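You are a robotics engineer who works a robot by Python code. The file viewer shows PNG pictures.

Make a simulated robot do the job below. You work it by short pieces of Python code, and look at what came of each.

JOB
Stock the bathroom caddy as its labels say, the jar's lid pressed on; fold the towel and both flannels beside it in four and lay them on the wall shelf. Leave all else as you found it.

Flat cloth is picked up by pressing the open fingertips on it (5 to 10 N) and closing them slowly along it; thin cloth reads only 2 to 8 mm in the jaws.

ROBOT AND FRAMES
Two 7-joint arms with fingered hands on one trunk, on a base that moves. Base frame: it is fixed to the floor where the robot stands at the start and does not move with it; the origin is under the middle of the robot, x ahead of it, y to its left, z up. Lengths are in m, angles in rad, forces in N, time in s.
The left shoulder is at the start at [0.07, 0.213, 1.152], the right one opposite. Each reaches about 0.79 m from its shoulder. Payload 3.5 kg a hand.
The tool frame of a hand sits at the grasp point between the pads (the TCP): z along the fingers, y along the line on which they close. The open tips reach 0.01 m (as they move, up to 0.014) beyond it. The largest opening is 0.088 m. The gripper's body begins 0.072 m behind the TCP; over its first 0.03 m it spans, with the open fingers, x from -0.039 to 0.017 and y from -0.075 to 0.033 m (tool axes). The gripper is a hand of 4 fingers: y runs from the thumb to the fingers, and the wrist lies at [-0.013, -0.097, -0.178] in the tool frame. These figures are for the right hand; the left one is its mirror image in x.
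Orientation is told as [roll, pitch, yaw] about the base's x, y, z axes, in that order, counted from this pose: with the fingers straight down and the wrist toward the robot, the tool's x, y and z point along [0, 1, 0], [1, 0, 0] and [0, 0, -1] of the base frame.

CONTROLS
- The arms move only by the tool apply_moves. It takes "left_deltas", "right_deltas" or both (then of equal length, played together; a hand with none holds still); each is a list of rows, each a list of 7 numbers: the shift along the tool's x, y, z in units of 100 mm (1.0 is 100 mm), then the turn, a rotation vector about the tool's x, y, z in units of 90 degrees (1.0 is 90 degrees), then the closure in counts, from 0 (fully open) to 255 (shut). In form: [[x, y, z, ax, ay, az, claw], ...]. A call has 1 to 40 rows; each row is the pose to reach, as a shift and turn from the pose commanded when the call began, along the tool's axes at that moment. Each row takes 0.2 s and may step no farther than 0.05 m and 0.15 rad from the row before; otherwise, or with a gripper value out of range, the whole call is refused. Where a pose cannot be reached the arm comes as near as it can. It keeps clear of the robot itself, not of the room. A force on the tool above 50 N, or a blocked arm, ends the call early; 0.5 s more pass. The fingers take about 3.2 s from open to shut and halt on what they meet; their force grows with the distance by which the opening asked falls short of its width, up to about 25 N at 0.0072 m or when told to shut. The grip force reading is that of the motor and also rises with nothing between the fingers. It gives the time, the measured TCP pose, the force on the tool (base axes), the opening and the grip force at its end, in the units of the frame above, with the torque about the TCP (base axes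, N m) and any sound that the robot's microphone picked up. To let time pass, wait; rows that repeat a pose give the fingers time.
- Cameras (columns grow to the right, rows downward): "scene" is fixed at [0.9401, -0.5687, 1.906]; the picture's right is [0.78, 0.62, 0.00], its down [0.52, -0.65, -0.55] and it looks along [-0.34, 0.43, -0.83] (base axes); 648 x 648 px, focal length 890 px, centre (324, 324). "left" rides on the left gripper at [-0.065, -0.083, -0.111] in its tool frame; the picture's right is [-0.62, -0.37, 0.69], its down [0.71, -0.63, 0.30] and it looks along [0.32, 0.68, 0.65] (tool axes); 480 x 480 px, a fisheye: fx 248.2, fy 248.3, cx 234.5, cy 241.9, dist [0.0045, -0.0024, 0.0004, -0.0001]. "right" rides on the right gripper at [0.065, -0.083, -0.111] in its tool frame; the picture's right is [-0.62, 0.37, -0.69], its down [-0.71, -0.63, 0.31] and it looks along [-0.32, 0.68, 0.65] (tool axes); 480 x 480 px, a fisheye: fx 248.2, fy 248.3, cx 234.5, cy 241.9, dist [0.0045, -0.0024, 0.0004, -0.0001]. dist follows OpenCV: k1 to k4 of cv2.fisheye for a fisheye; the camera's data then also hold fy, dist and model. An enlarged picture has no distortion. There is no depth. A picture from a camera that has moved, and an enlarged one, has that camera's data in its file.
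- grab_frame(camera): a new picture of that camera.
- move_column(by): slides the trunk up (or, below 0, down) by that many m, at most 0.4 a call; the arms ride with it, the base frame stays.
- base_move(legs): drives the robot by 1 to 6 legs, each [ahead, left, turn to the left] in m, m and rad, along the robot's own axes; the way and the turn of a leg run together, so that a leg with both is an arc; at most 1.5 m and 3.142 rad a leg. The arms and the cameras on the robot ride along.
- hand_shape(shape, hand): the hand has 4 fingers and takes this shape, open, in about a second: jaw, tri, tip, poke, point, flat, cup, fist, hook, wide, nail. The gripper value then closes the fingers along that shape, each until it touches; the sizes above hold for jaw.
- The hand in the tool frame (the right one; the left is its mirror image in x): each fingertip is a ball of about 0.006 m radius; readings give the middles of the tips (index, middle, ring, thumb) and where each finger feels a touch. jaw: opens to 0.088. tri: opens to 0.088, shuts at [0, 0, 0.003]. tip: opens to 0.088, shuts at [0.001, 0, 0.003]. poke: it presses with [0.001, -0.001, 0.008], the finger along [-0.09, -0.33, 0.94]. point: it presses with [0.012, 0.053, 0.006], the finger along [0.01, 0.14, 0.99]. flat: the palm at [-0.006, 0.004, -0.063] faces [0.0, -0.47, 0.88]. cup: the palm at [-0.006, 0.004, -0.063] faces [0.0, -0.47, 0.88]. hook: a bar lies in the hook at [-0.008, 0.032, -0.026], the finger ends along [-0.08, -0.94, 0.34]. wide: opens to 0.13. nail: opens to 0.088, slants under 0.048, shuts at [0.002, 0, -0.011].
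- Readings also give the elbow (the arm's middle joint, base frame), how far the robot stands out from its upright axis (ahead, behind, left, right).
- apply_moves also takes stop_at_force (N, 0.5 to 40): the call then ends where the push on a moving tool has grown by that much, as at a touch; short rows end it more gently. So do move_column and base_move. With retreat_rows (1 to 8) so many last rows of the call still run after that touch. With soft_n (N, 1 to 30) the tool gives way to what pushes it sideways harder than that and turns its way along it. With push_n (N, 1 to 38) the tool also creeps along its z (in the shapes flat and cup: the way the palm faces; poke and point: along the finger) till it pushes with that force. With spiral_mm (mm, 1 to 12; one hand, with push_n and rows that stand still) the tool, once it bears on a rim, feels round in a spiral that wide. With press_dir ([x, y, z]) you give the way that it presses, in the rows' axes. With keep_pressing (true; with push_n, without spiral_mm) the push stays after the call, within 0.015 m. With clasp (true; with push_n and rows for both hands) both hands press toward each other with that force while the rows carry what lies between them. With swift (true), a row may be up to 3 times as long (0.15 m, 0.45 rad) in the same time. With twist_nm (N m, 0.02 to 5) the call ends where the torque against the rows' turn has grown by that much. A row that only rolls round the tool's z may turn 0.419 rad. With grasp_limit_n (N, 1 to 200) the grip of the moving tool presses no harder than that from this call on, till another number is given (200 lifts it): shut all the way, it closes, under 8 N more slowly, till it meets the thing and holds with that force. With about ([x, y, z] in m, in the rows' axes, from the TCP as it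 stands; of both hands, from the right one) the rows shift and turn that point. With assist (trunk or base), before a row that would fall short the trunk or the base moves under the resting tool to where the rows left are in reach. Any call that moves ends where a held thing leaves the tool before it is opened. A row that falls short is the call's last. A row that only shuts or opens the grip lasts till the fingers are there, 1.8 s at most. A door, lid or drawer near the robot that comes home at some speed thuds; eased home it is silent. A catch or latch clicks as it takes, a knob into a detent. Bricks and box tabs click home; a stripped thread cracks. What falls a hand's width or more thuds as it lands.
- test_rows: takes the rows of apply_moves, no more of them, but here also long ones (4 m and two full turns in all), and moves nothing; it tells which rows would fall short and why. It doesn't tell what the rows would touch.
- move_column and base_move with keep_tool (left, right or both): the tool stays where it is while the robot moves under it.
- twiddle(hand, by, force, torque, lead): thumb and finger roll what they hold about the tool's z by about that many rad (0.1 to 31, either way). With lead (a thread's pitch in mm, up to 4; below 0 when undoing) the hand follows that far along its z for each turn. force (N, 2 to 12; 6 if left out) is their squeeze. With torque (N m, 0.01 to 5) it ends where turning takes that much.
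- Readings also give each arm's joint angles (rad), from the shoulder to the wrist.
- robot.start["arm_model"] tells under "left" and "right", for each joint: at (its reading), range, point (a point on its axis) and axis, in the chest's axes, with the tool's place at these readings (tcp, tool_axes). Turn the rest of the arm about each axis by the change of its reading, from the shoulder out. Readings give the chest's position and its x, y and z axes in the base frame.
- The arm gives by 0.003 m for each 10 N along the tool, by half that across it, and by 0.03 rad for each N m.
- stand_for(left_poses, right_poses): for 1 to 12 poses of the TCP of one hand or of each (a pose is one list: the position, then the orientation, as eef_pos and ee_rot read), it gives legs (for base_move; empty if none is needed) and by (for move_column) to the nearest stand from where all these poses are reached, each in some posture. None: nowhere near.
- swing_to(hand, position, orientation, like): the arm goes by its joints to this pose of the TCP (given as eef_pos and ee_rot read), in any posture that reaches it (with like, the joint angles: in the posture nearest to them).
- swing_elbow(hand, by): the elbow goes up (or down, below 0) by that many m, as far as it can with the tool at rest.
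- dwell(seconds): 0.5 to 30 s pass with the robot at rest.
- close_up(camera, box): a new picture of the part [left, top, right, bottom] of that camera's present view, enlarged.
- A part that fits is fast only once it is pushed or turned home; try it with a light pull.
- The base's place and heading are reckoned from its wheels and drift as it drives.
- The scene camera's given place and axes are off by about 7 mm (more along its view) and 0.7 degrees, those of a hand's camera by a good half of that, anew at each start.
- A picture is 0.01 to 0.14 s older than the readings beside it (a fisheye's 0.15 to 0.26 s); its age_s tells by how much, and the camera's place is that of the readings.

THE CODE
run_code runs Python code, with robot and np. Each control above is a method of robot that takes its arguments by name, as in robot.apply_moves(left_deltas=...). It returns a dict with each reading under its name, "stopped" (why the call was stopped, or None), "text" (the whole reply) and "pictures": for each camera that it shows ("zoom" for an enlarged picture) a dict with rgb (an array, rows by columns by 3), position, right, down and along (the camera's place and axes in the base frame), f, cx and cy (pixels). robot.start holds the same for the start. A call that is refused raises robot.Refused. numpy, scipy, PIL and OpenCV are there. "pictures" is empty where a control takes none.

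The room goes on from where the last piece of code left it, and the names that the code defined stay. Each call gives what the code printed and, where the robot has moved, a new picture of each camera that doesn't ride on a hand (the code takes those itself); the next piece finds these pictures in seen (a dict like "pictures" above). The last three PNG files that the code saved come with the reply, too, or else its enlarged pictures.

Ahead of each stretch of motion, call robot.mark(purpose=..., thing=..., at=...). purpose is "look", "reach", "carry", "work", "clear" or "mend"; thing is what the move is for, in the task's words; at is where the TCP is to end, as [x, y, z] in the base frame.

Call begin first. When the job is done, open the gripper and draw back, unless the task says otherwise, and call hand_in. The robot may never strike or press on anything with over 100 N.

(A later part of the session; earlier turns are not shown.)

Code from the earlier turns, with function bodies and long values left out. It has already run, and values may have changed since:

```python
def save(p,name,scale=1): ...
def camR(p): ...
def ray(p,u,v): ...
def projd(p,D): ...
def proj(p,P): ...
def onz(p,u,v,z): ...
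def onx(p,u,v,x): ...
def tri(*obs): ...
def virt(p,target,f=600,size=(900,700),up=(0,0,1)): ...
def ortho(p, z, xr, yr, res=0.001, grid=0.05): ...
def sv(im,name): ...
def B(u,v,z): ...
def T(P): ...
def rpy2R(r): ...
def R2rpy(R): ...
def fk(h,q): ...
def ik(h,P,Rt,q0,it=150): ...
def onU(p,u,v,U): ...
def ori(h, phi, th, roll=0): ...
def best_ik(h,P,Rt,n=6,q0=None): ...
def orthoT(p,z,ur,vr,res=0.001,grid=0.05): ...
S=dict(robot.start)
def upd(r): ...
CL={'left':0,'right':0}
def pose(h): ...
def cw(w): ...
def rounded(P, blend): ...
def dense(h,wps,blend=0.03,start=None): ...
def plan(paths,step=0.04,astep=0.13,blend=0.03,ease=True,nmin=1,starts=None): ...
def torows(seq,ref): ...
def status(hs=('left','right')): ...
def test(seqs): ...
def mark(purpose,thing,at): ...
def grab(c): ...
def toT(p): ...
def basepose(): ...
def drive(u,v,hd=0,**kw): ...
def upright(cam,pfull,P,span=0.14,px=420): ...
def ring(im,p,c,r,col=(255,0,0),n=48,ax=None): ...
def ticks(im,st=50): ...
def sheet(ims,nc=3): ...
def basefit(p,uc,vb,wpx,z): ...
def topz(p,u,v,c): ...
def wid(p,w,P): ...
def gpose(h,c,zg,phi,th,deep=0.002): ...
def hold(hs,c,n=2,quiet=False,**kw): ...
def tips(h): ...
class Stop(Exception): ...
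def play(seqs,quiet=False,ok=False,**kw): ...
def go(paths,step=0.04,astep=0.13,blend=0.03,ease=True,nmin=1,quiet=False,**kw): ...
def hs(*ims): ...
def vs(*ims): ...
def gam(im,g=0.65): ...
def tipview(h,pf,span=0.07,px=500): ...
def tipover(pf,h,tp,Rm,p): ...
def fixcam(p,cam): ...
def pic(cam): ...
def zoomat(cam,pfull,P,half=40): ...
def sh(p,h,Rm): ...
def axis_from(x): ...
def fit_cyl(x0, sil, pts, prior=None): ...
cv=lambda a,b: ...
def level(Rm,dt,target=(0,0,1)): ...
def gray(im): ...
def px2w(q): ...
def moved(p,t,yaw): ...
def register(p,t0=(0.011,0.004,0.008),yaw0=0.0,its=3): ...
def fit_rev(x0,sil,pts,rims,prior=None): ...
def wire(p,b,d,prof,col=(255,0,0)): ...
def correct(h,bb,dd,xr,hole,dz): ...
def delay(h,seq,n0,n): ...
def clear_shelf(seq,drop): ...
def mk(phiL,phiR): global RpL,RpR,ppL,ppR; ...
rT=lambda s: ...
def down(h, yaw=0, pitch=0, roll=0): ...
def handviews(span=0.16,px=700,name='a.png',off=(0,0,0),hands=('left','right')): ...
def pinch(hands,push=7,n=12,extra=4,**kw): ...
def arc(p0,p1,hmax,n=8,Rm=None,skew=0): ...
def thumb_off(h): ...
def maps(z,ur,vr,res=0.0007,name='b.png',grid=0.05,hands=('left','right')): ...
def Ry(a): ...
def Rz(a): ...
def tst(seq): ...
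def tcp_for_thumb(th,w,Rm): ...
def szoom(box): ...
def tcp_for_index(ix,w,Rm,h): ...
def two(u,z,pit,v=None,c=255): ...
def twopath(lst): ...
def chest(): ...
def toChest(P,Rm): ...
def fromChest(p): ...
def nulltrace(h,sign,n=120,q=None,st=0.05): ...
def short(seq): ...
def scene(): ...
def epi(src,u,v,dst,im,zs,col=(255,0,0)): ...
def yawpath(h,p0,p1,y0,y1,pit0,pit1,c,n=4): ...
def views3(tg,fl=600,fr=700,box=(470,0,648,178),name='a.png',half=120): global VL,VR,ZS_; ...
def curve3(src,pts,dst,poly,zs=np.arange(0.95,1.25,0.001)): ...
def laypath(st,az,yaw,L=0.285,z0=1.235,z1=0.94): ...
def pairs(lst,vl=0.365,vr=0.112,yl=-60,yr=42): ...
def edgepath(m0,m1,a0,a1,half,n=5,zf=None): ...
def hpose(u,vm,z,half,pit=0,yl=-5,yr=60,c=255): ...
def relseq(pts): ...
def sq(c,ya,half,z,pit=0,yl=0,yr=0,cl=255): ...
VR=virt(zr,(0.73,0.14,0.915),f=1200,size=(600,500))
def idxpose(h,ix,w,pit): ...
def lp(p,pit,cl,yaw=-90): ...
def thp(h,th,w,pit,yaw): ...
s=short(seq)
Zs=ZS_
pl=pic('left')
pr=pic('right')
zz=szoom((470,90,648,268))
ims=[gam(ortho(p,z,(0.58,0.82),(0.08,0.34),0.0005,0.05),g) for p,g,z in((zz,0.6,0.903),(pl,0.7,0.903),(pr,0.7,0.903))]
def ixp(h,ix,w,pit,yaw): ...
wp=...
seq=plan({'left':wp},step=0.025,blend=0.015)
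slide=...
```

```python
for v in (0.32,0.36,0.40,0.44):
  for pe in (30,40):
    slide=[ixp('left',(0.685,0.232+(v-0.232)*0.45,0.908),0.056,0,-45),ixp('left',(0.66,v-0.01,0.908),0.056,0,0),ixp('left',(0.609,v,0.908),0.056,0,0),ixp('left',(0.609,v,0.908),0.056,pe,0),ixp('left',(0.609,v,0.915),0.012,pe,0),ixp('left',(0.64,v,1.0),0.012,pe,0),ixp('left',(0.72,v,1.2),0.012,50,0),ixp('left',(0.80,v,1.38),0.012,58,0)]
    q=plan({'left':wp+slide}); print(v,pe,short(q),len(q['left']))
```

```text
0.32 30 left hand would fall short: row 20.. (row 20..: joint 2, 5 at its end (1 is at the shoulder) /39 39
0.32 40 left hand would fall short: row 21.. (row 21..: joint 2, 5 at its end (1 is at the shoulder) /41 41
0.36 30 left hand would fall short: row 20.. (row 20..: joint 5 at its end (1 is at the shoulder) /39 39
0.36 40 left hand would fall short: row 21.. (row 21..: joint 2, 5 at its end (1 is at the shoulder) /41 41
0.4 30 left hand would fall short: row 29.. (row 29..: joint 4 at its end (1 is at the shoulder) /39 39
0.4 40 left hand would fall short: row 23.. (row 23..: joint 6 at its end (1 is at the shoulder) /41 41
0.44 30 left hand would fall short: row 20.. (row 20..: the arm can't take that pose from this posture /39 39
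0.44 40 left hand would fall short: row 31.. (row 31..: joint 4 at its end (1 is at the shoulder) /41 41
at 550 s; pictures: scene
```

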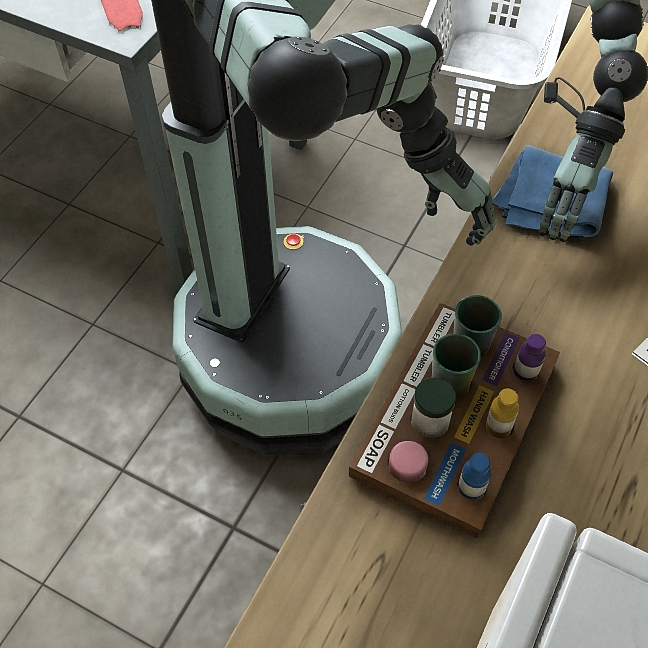

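```python
for v in (0.25,0.30,0.35):
  for ya in (-25,-35,-45):
    pe=38
    slide=[ixp('left',(0.675,0.232+(v-0.232)*0.6,0.908),0.056,0,(ya-90)/2),ixp('left',(0.645,v,0.908),0.056,0,ya),ixp('left',(0.606,v,0.908),0.056,0,ya),ixp('left',(0.606,v,0.908),0.056,pe,ya),ixp('left',(0.606,v,0.915),0.012,pe,ya),ixp('left',(0.65,v,1.0),0.012,pe,ya),ixp('left',(0.74,v+0.03,1.2),0.012,50,ya),ixp('left',(0.82,v+0.05,1.38),0.012,58,ya/2)]
    q=plan({'left':wp+slide}); print(v,ya,short(q),len(q['left']))
```

```text
0.25 -25 left hand would fall short: row 30.. (row 30..: the arm would meet the robot's body /37 37
0.25 -35 OK 36
0.25 -45 OK 34
0.3 -25 OK 37
0.3 -35 OK 36
0.3 -45 OK 34
0.35 -25 OK 37
0.35 -35 OK 36
0.35 -45 OK 34
at 550 s; pictures: scene
```

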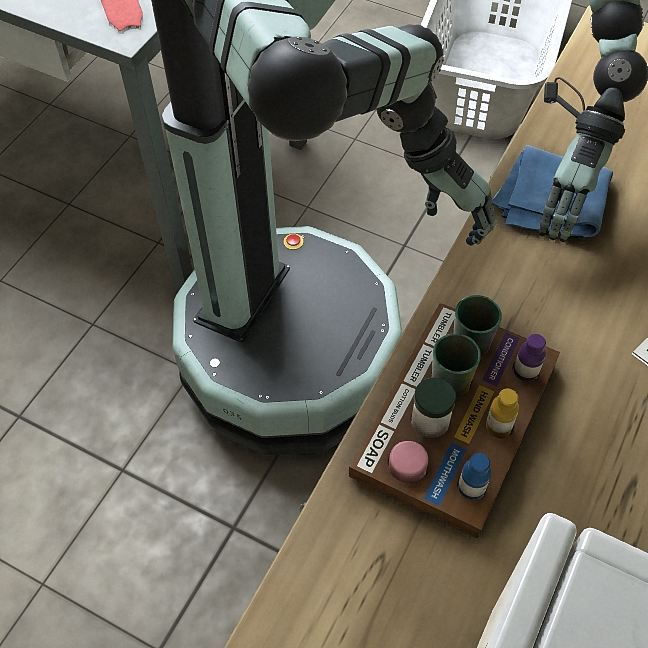

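```python
mark('reach','blue flannel',seq['left'][-1][0])
play(seq)
hold('left',CL['left'],4,push_n=4)
zi=tips('left')[0][2]; print(tips('left'))
slide=[ixp('left',(0.678,0.268,zi),0.056,0,-58),ixp('left',(0.648,0.297,zi),0.056,0,-27),ixp('left',(0.625,0.30,zi),0.056,0,-25)]
q=plan({'left':slide},step=0.015,astep=0.1,blend=0.02); s=short(q); print(s)
if s=='OK':
    mark('carry','blue flannel',slide[-1][0]); play(q,push_n=4); print(tips('left'))
    pl=pic('left'); pr=pic('right'); zz=szoom((470,70,648,248))
    ims=[gam(ortho(p,z,(0.52,0.80),(0.16,0.42),0.0005,0.05),g) for p,g,z in((zz,0.6,0.9),(pl,0.7,0.9),(pr,0.7,0.9))]
    sv(hs(*ims),'a.png'); sv(hs(gam(pl['rgb']),gam(pr['rgb']),gam(zz['rgb'],0.6)),'b.png')
```

```text
left joints allow a turn about the tool's z of: [2.443, -2.793]
left p [0.7006 0.2664 0.9154] z [ 0. -0. -1.] y [ 0. -1.  0.] w 0.056 gf 0.0 F [0.8 0.4 0.9] q [ 1.83  0.27  0.51  1.5  -0.09 -0.42 -1.63]
left p [0.7005 0.2662 0.913 ] z [ 0. -0. -1.] y [ 0. -1.  0.] w 0.0573 gf 0.1 F [1.  0.4 2.7] q [ 1.82  0.27  0.51  1.5  -0.1  -0.42 -1.63]
[[0.695  0.2337 0.909 ]
 [0.7091 0.2328 0.91  ]
 [0.7226 0.2327 0.9134]
 [0.7008 0.3005 0.9102]]
OK
left joints allow a turn about the tool's z of: [2.967, 0.0]
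left p [0.5965 0.3187 0.9119] z [ 0.  0. -1.] y [ 0.91 -0.42  0.  ] w 0.0557 gf 0.1 F [ 1.8 -0.3  3.7] q [ 1.89  0.41  0.55  2.28  0.3   0.83 -0.63]
[[0.6251 0.2995 0.9082]
 [0.6304 0.3123 0.9088]
 [0.6363 0.3244 0.9121]
 [0.5656 0.3335 0.9092]]
at 557 s; pictures: scene, a.png, b.png
```

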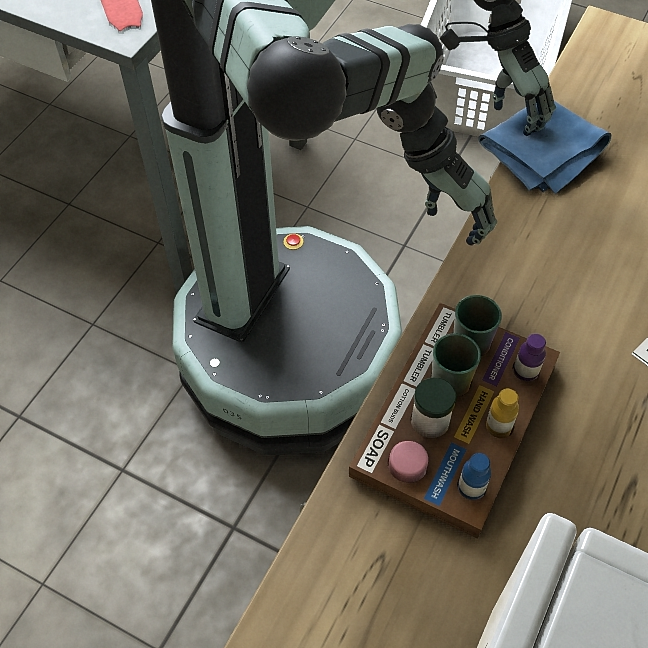

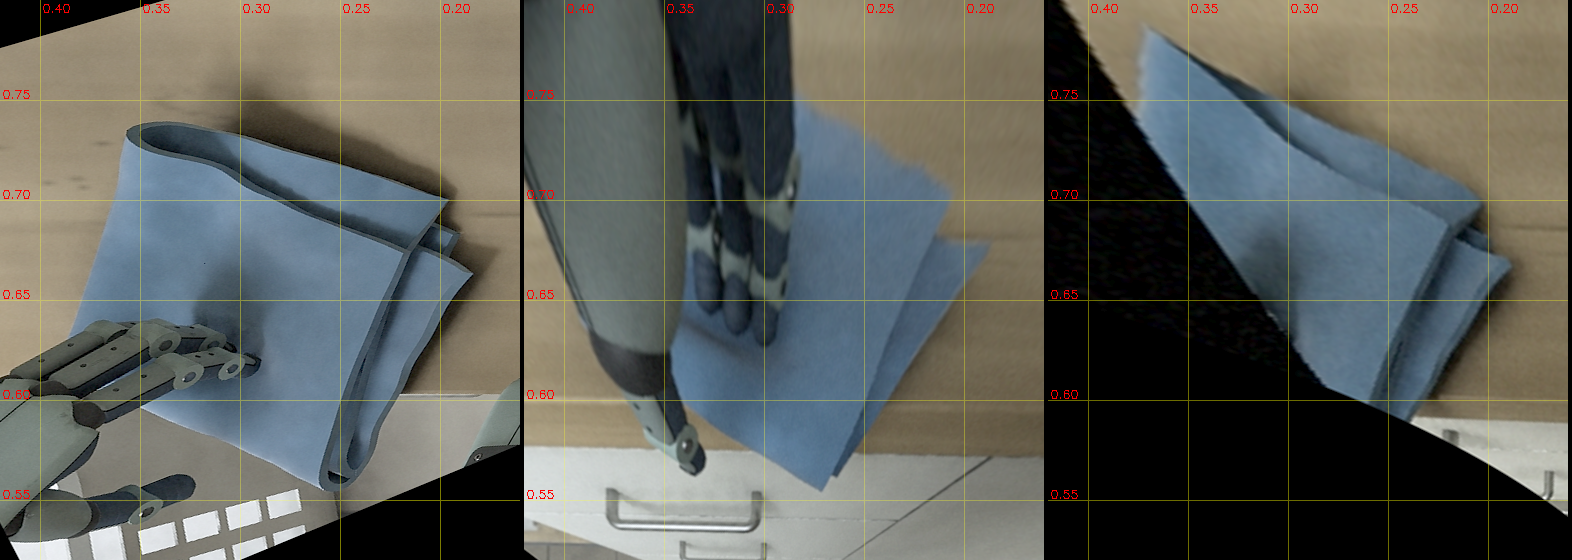

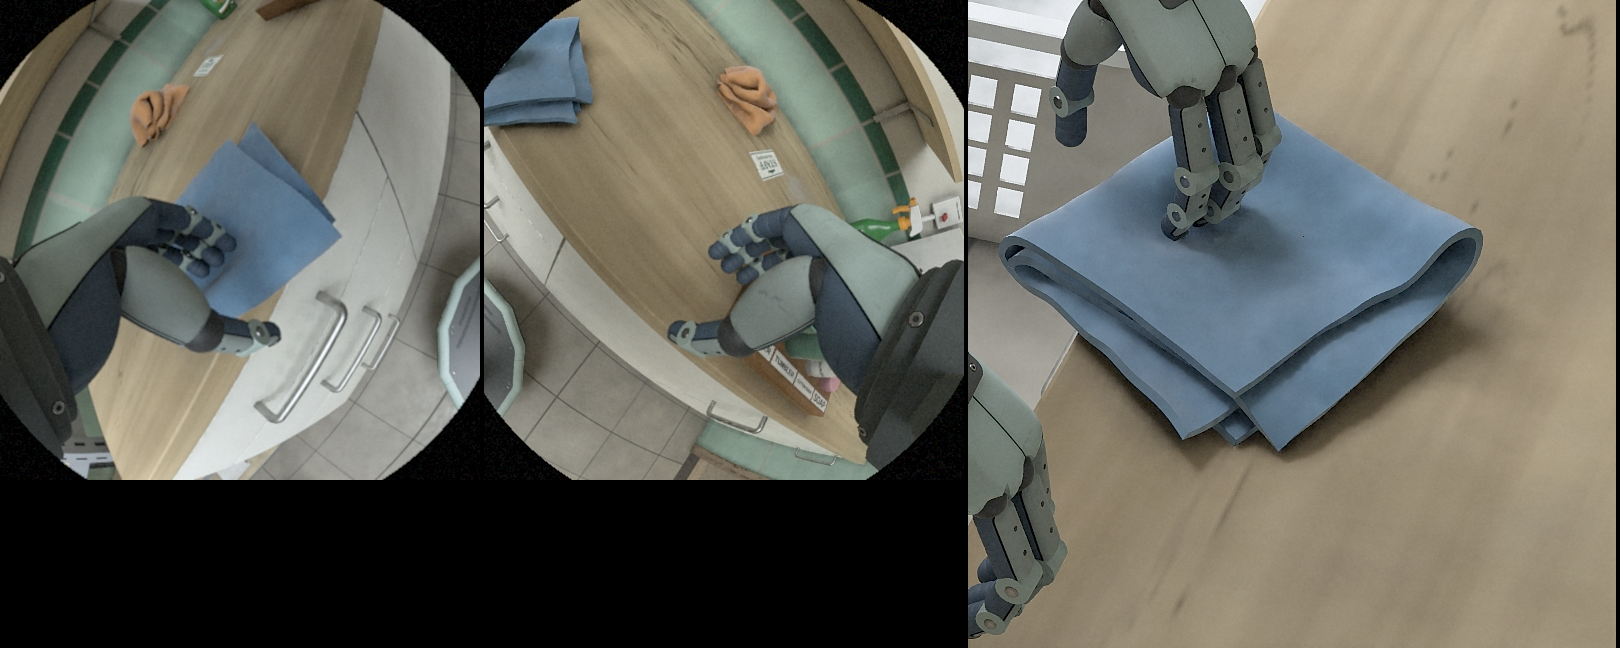

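```python
zi=0.9075
q=plan({'left':[ixp('left',(0.613,0.304,zi),0.056,12,-25),ixp('left',(0.609,0.306,zi),0.056,38,-25)]},step=0.01,astep=0.1,blend=0.003)
cl=[]
for w in np.linspace(0.056,0.008,10)[1:]:
    f=np.clip((0.024-w)/0.016,0,1)
    cl.append(ixp('left',(0.609-0.002*f,0.306,zi+0.003*f),w,38,-25))
cl+= [(cl[-1][0],cl[-1][1],255)]*3
s=short({'left':q['left']+cl}); print(s)
if s=='OK':
    mark('reach','blue flannel',cl[-1][0]); play(q); print(tips('left'))
    zz=szoom((470,70,648,248)); pl=pic('left'); sv(hs(gam(pl['rgb']),gam(zz['rgb'],0.6)),'b.png')
```

```text
OK
left joints allow a turn about the tool's z of: [2.618, -1.396]
left p [0.5847 0.3229 0.8877] z [ 0.56 -0.26 -0.79] y [ 0.72 -0.33  0.61] w 0.057 gf 0.0 F [2.5 0.  3.6] q [ 0.87  0.74  0.73  2.08 -1.47  0.47 -2.55]
[[0.6089 0.3058 0.9056]
 [0.614  0.3187 0.9057]
 [0.618  0.3317 0.9085]
 [0.5618 0.3341 0.8645]]
at 559 s; pictures: scene, b.png
```

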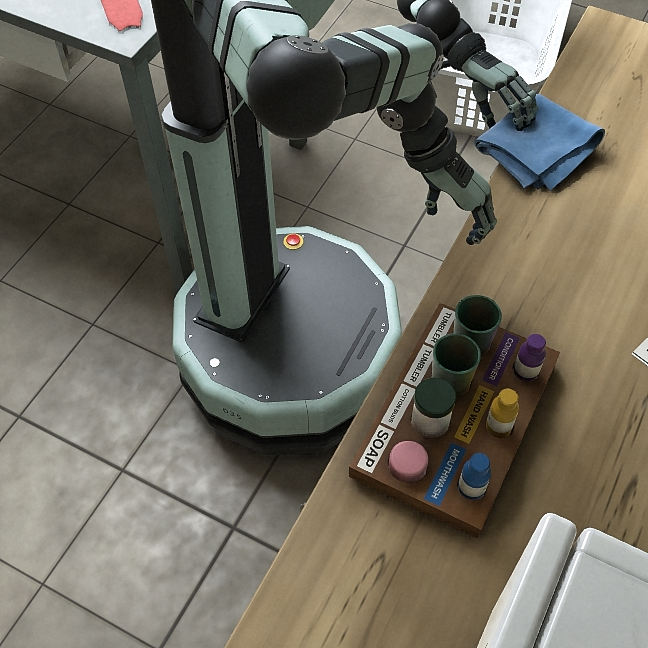

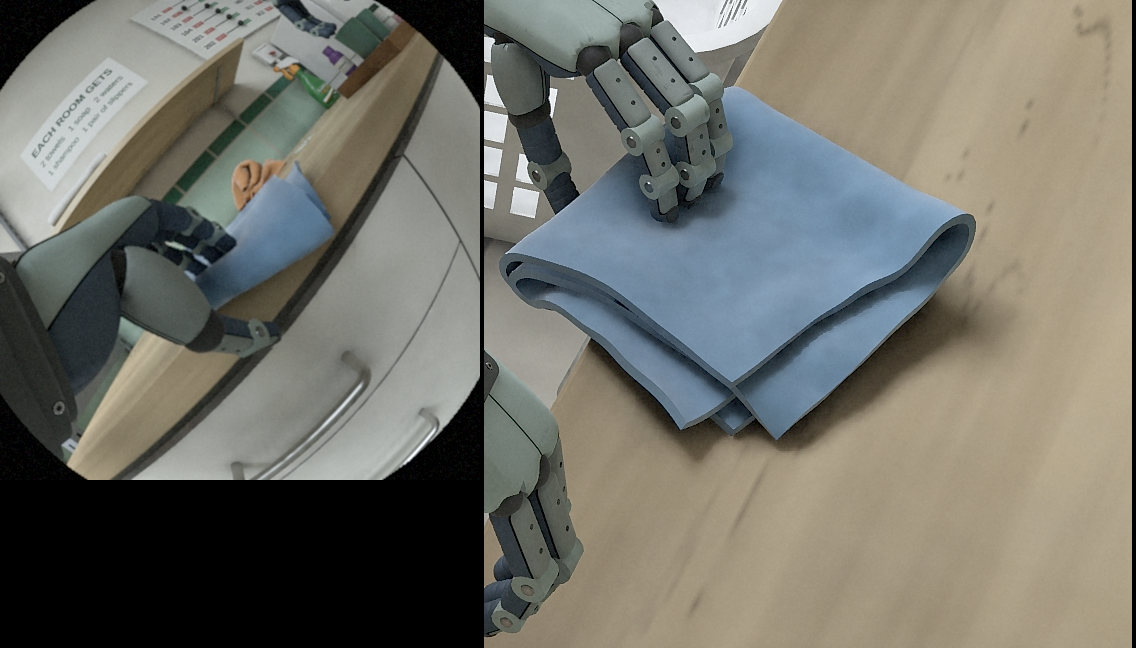

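```python
cl=[]
for w in np.linspace(0.056,0.008,10)[1:]:
    f=np.clip((0.024-w)/0.016,0,1)
    cl.append(ixp('left',(0.609-0.002*f,0.306,0.9065+0.003*f),w,38,-25))
cl+= [(cl[-1][0],cl[-1][1],255)]*4
play({'left':cl}); print(tips('left'),S.get('left_touch'))
zz=szoom((470,70,648,248)); pl=pic('left'); sv(hs(gam(pl['rgb']),gam(zz['rgb'],0.6)),'b.png')
def LP(p,pit,yaw,cl=255,h='left'): return (np.array(p,float),down(h,yaw,pit),cl)
lift=[LP((0.612,0.308,0.94),38,-25),LP((0.66,0.31,1.03),40,-25),LP((0.74,0.34,1.2),50,-20),LP((0.82,0.36,1.38),58,-10)]
print(short(plan({'left':lift})))
```

```text
left joints allow a turn about the tool's z of: [2.793, -1.396]
left p [0.6003 0.3149 0.9058] z [ 0.55 -0.26 -0.79] y [ 0.72 -0.34  0.61] w 0.0051 gf 25.2 F [2.6 0.1 2.8] q [ 0.77  0.83  0.99  2.13 -1.26  0.48 -2.59]
[[0.6071 0.307  0.9082]
 [0.6129 0.3203 0.9091]
 [0.6147 0.3335 0.909 ]
 [0.5952 0.3187 0.8985]] [None, None, None, [-0.0036, -0.0367, 0.01]]
OK
at 562 s; pictures: scene, b.png
```

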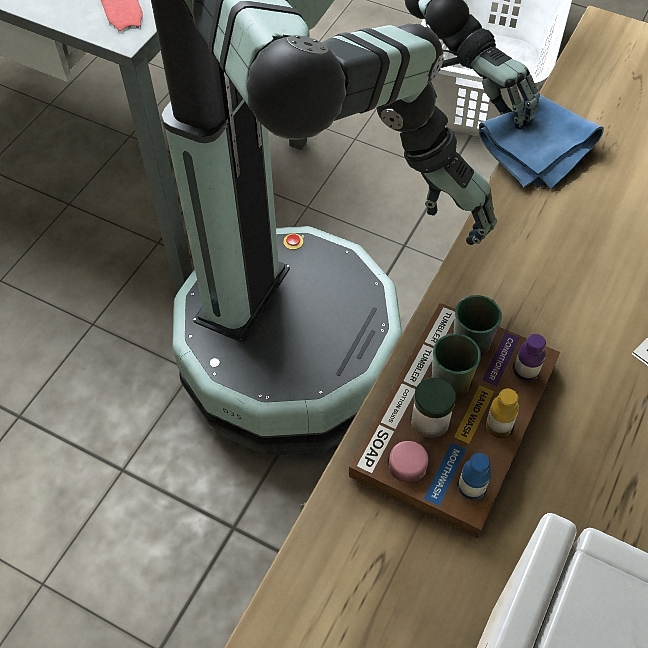

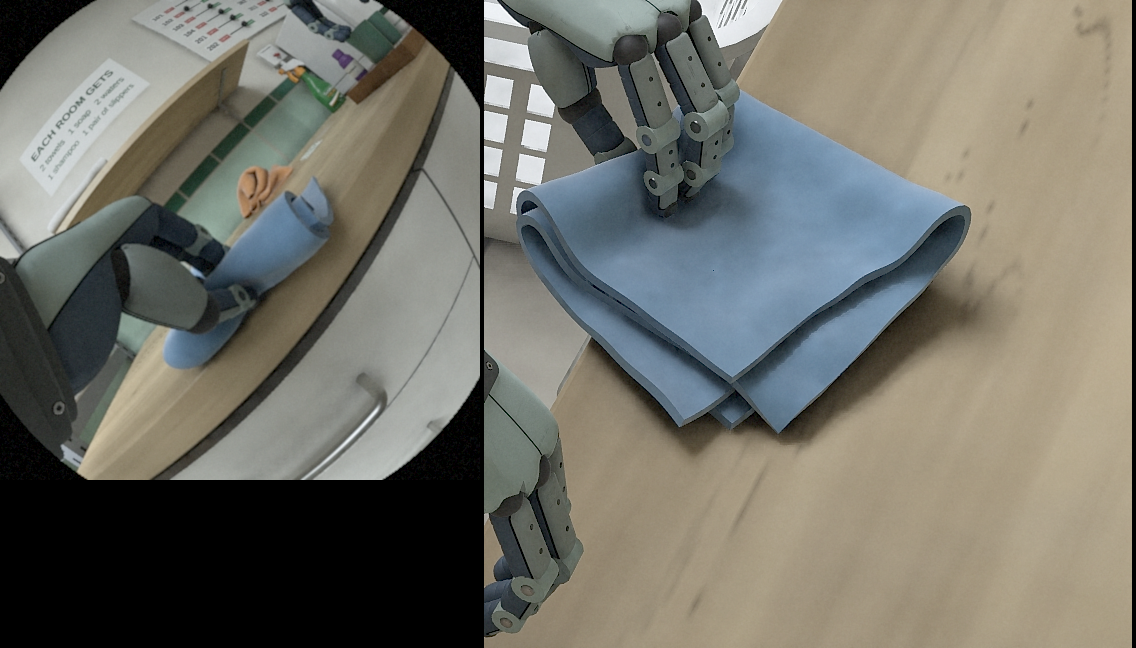

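```python
lift=[LP((0.603,0.315,0.93),40,-25),LP((0.66,0.31,1.03),52,-25)]
q=plan({'left':lift},step=0.02); s=short(q); print(s)
if s=='OK':
    mark('carry','blue flannel',lift[-1][0]); play(q)
    views3((0.69,0.29,0.99),fl=500,fr=700,box=(470,0,648,178),half=180)
```

```text
OK
left joints allow a turn about the tool's z of: [2.618, -1.222]
left p [0.6593 0.3102 1.03  ] z [ 0.72 -0.33 -0.61] y [ 0.55 -0.26  0.79] w 0.0026 gf 25.2 F [3.2 0.  1.6] q [ 0.96  0.9   1.08  2.29 -1.25  0.45 -2.62]
at 565 s; pictures: scene, a.png, b.png
```

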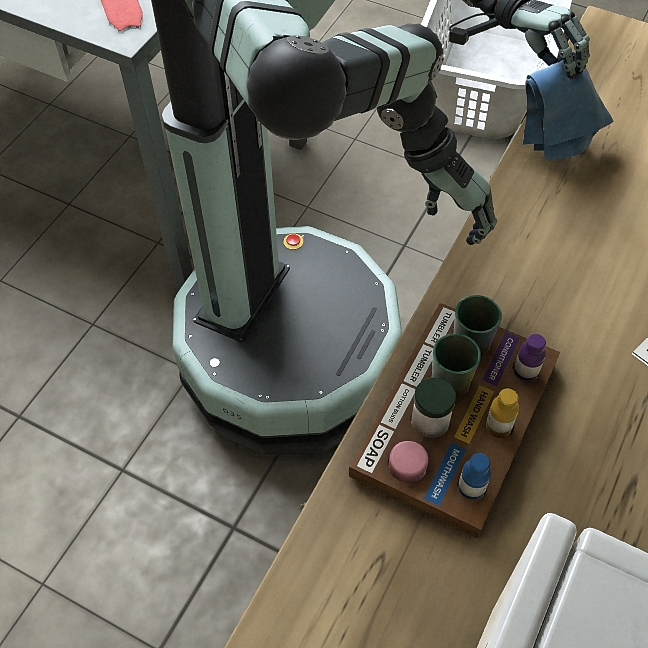

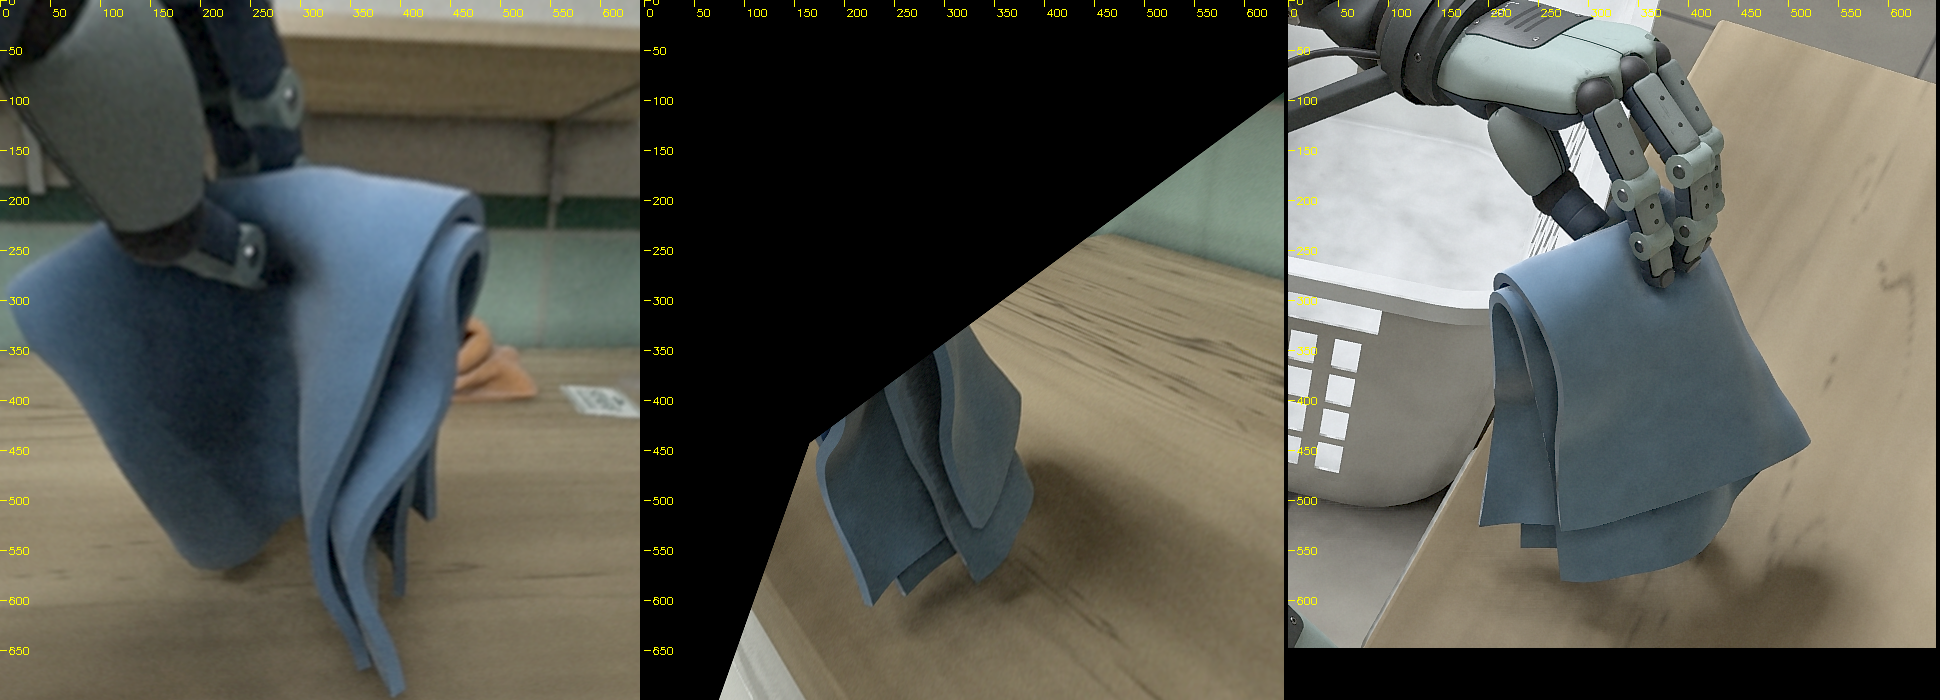

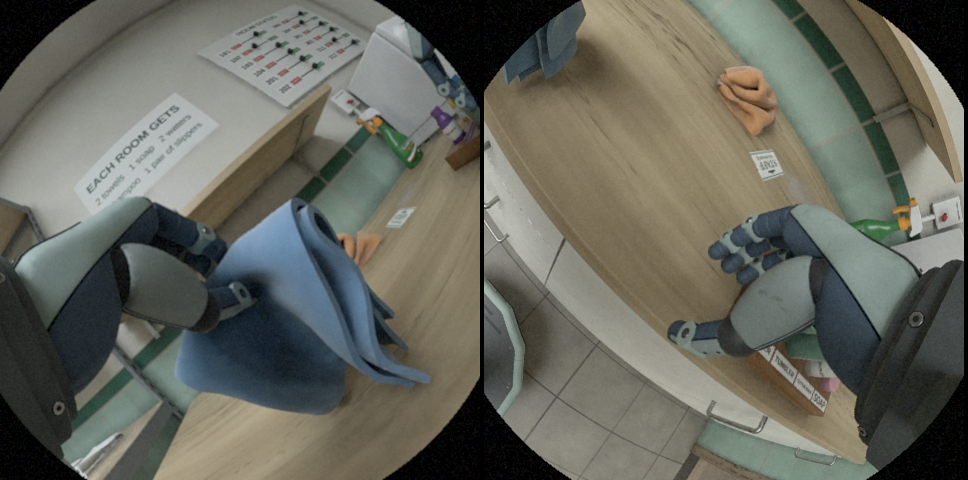

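```python
print(basepose())
def laypath(v,ya,d,h='left'):
    d=np.array([d[0],d[1],0])
    W=[((0.88,v,1.37),58,ya),((1.115,v,1.36),58,ya),((1.112,v,1.325),58,ya),((1.085,v,1.305),56,ya),((1.055,v,1.28),50,ya),((1.03,v,1.255),42,ya),((1.012,v,1.232),35,ya),((0.96,v,1.235),35,ya),((0.93,v,1.33),35,ya)]
    return [LP(np.array(p)-d,pi,y_,255,h) for p,pi,y_ in W]
b=basepose()
for bv in (0.22,0.14,0.06,0.0):
    for ya in (0,-12,-25):
        d=(0.29-b[0],bv-b[1])
        q=plan({'left':[LP((0.73,0.31,1.2),55,-20)]+laypath(0.17,ya,d)}); print(bv,ya,short(q),len(q['left']))
```

```text
[ 0.2065  0.2199 -0.003 ]
0.22 0 left hand would fall short: row 17.. (row 17..: the arm is stretched /26 26
0.22 -12 left hand would fall short: row 17.. (row 17..: the arm is stretched /26 26
0.22 -25 left hand would fall short: row 17.. (row 17..: the arm is stretched /26 26
0.14 0 OK 26
0.14 -12 OK 26
0.14 -25 OK 26
0.06 0 OK 25
0.06 -12 OK 25
0.06 -25 OK 25
0.0 0 OK 26
0.0 -12 OK 26
0.0 -25 OK 26
at 565 s; pictures: scene
```

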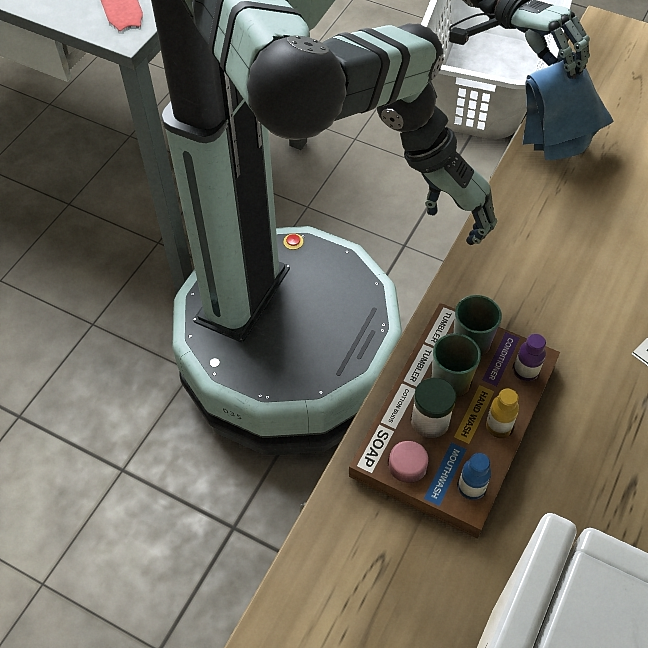

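```python
wl=[LP((0.73,0.29,1.2),55,-18),LP((0.796,0.25,1.365),58,-5)]
wr=[LP((0.63,0.06,1.02),5,5,cw(0.05),'right'),LP((0.67,0.11,1.03),20,10,cw(0.045),'right')]
q=plan({'left':wl,'right':wr},step=0.03); s=short(q); print(s)
if s=='OK':
    mark('carry','blue flannel',(0.88,0.17,1.365)); play(q)
    drive(0.29,0.135,0); status()
    pl=pic('left'); pr=pic('right'); sv(hs(gam(pl['rgb']),gam(pr['rgb'])),'b.png')
```

```text
OK
left joints allow a turn about the tool's z of: [0.175, -0.873]|right joints allow a turn about the tool's z of: [0.0, 0.0]
left p [0.7969 0.2509 1.3649] z [ 0.84 -0.07 -0.53] y [ 0.53 -0.04  0.85] w 0.0026 gf 24.6 F [2.7 1.  1.3] q [ 1.32  0.39  2.25  2.    0.13  1.42 -2.05]
right p [0.6704 0.1104 1.03  ] z [ 0.34  0.06 -0.94] y [0.93 0.16 0.34] w 0.0448 gf 0.0 F [-0.4 -0.7 -0.5] q [ 1.92  0.56  0.99  2.37  1.    1.06 -0.1 ]
base [ 0.2915  0.1391 -0.005 ] None
left p [0.8807 0.1673 1.3648] z [ 0.84 -0.07 -0.53] y [ 0.53 -0.04  0.85] w 0.0026 gf 25.1 F [3.2 1.4 1. ] q [ 1.32  0.39  2.25  2.    0.13  1.42 -2.05]
right p [0.7536 0.0269 1.03  ] z [ 0.34  0.06 -0.94] y [0.93 0.16 0.34] w 0.0448 gf 0.1 F [-0.5 -1.1 -0.3] q [ 1.92  0.56  0.99  2.37  1.01  1.06 -0.09]
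at 572 s; pictures: scene, b.png
```

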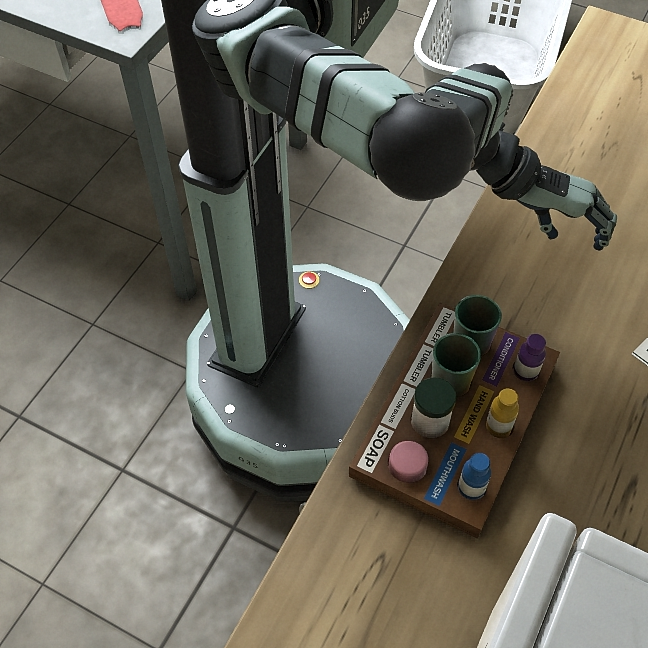

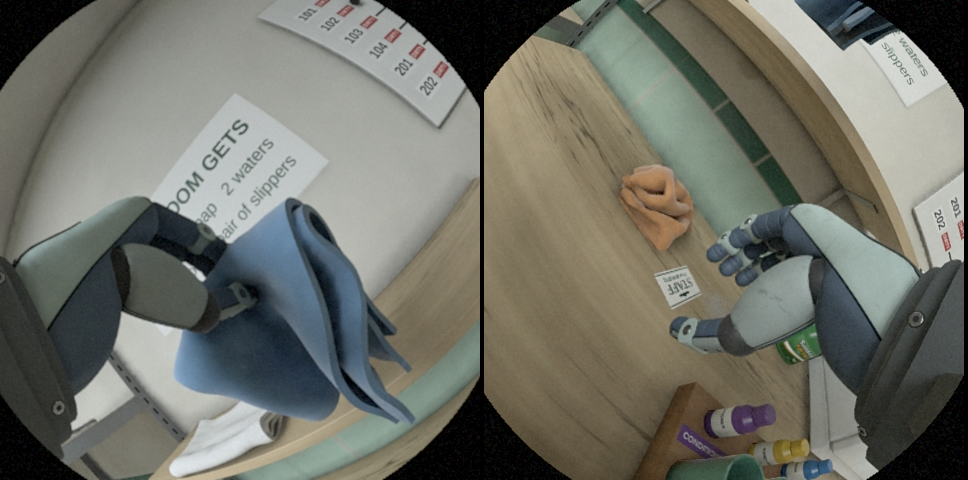

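```python
pl=pic('left'); pr=pic('right')
sv(hs(gam(ortho(pl,1.211,(0.88,1.25),(-0.22,0.66),0.001,0.05)),gam(ortho(pr,0.89,(0.85,1.22),(-0.15,0.35),0.001,0.05))),'a.png')
tg=(0.88,0.17,1.29)
V1=virt(pl,tg,f=450,size=(800,700)); V2=virt(zoomat('right',pr,(0.88,0.17,1.26),80),(0.88,0.17,1.27),f=1000,size=(800,700))
sv(hs(ticks(gam(V1['rgb'],0.7)),ticks(gam(V2['rgb'],0.6))),'b.png')
print(pl['position'],pr['position'])
```

```text
[0.7428 0.1164 1.3504] [0.6303 0.071  1.1073]
at 574 s; pictures: a.png, b.png
```

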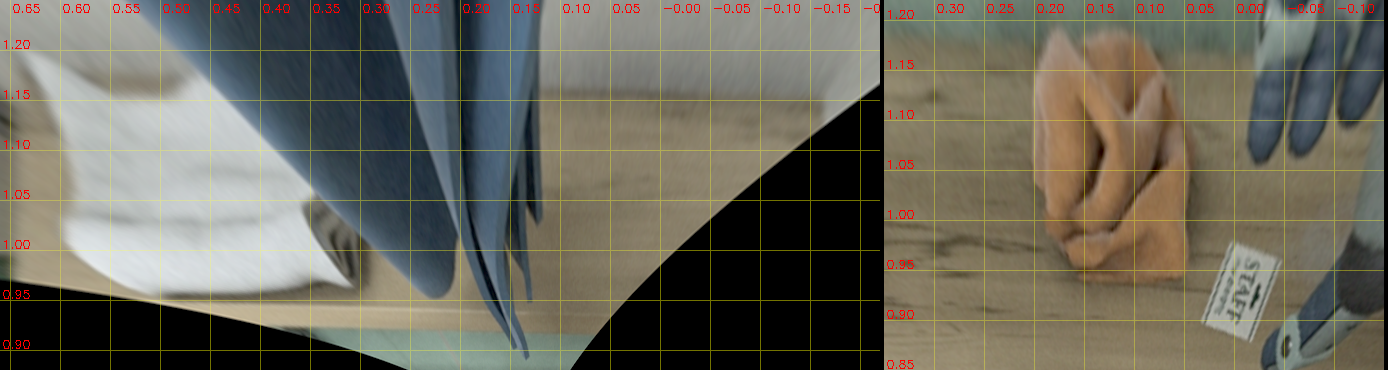

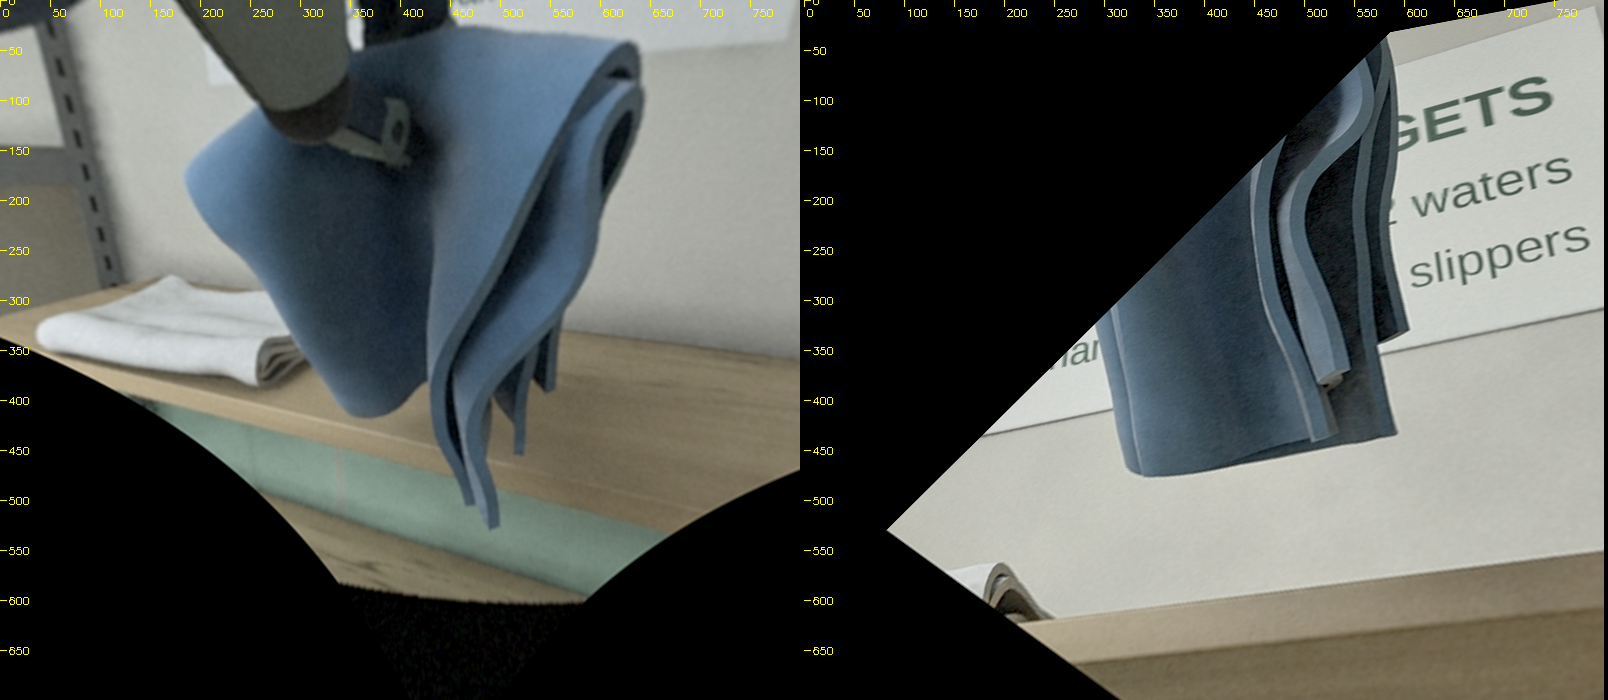

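```python
p=pose('left')[0]
for n,a,b in (('A',(470,503),(1315,440)),('B',(492,527),(1328,378)),('C',(518,453),(1385,433)),('D',(550,390),(1400,330)),('tube',(365,415),(1140,475))):
    P,e=tri((V1,*a),(V2,b[0]-800,b[1])); print(n,(P-p).round(3),e)
```

```text
A [-0.001 -0.029 -0.133] [0.0031, 0.0031]
B [-0.02  -0.04  -0.124] [0.0023, 0.0023]
C [ 0.023 -0.044 -0.122] [0.0042, 0.0042]
D [ 0.019 -0.053 -0.09 ] [0.0042, 0.0042]
tube [ 0.025  0.032 -0.122] [0.0018, 0.0018]
at 574 s; pictures: none, as the robot has not moved
```

```python
W=[LP((0.96,0.155,1.368),58,-3),LP((1.10,0.14,1.365),58,0),LP((1.104,0.14,1.340),58,0),LP((1.078,0.152,1.320),57,0),LP((1.046,0.165,1.296),53,0)]
q=plan({'left':W[:2]},step=0.03); q2=plan({'left':W[2:]},step=0.012,blend=0.01,starts={'left':W[1]})
qq={'left':q['left']+q2['left']}; s=short(qq); print(s,len(qq['left']))
if s=='OK':
    mark('carry','blue flannel',W[-1][0]); play(qq)
    pl=pic('left'); tg=pose('left')[0]+(0.02,0,-0.045)
    V1=virt(zoomat('left',pl,tg,180),tg,f=600,size=(900,700)); sv(hs(ticks(gam(V1['rgb'],0.6)),gam(pl['rgb'])),'a.png')
```

```text
OK 21
left joints allow a turn about the tool's z of: [1.396, -1.222]
left p [1.0453 0.1657 1.2967] z [ 0.8 -0.  -0.6] y [ 0.6 -0.   0.8] w 0.0022 gf 24.9 F [2.4 1.  1.1] q [ 1.46  0.24  1.96  1.24 -0.04  0.98 -1.99]
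at 578 s; pictures: scene, a.png
```

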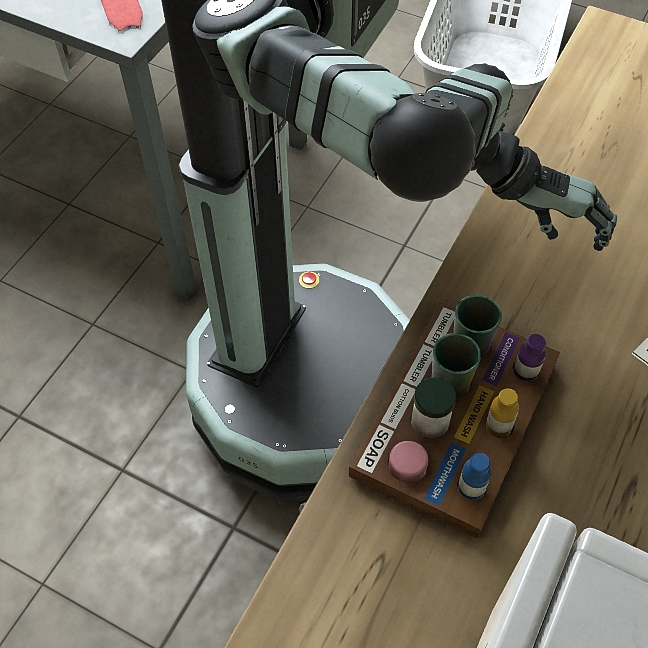

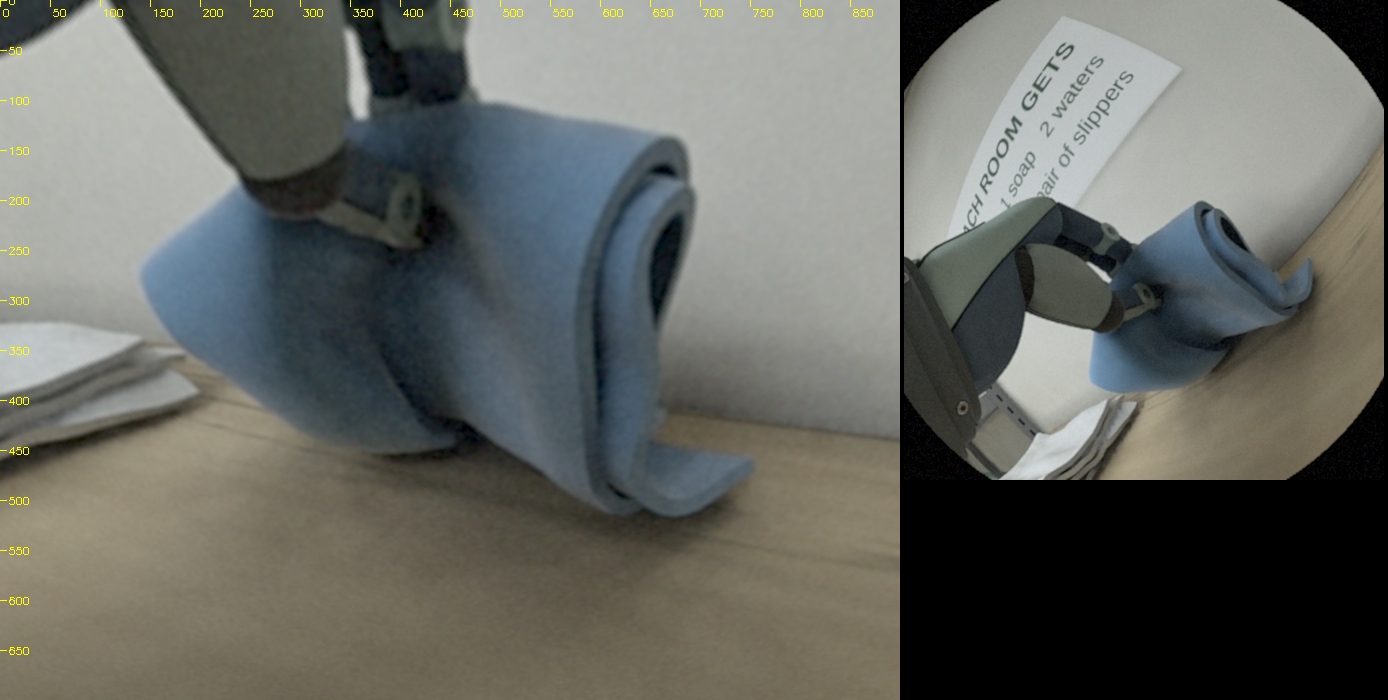

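```python
W=[LP((1.022,0.170,1.270),48,0),LP((1.008,0.172,1.245),42,0),LP((1.008,0.172,1.230),38,0)]
q=plan({'left':W},step=0.012,blend=0.01); s=short(q); print(s)
if s=='OK':
    play(q); print(tips('left'))
    pl=pic('left'); tg=pose('left')[0]+(0.03,0,-0.01)
    V1=virt(zoomat('left',pl,tg,180),tg,f=600,size=(900,700)); sv(hs(ticks(gam(V1['rgb'],0.6)),gam(pl['rgb'])),'a.png')
```

```text
OK
left joints allow a turn about the tool's z of: [1.396, -1.396]
left p [1.0077 0.1718 1.2309] z [ 0.62  0.   -0.78] y [0.78 0.   0.62] w 0.0019 gf 25.5 F [1.1 0.3 2.7] q [ 1.27  0.23  2.25  1.39  0.27  1.17 -1.98]
[[1.0153 0.1665 1.2329]
 [1.0161 0.1805 1.233 ]
 [1.0087 0.1948 1.2323]
 [1.0012 0.1719 1.223 ]]
at 580 s; pictures: scene, a.png
```

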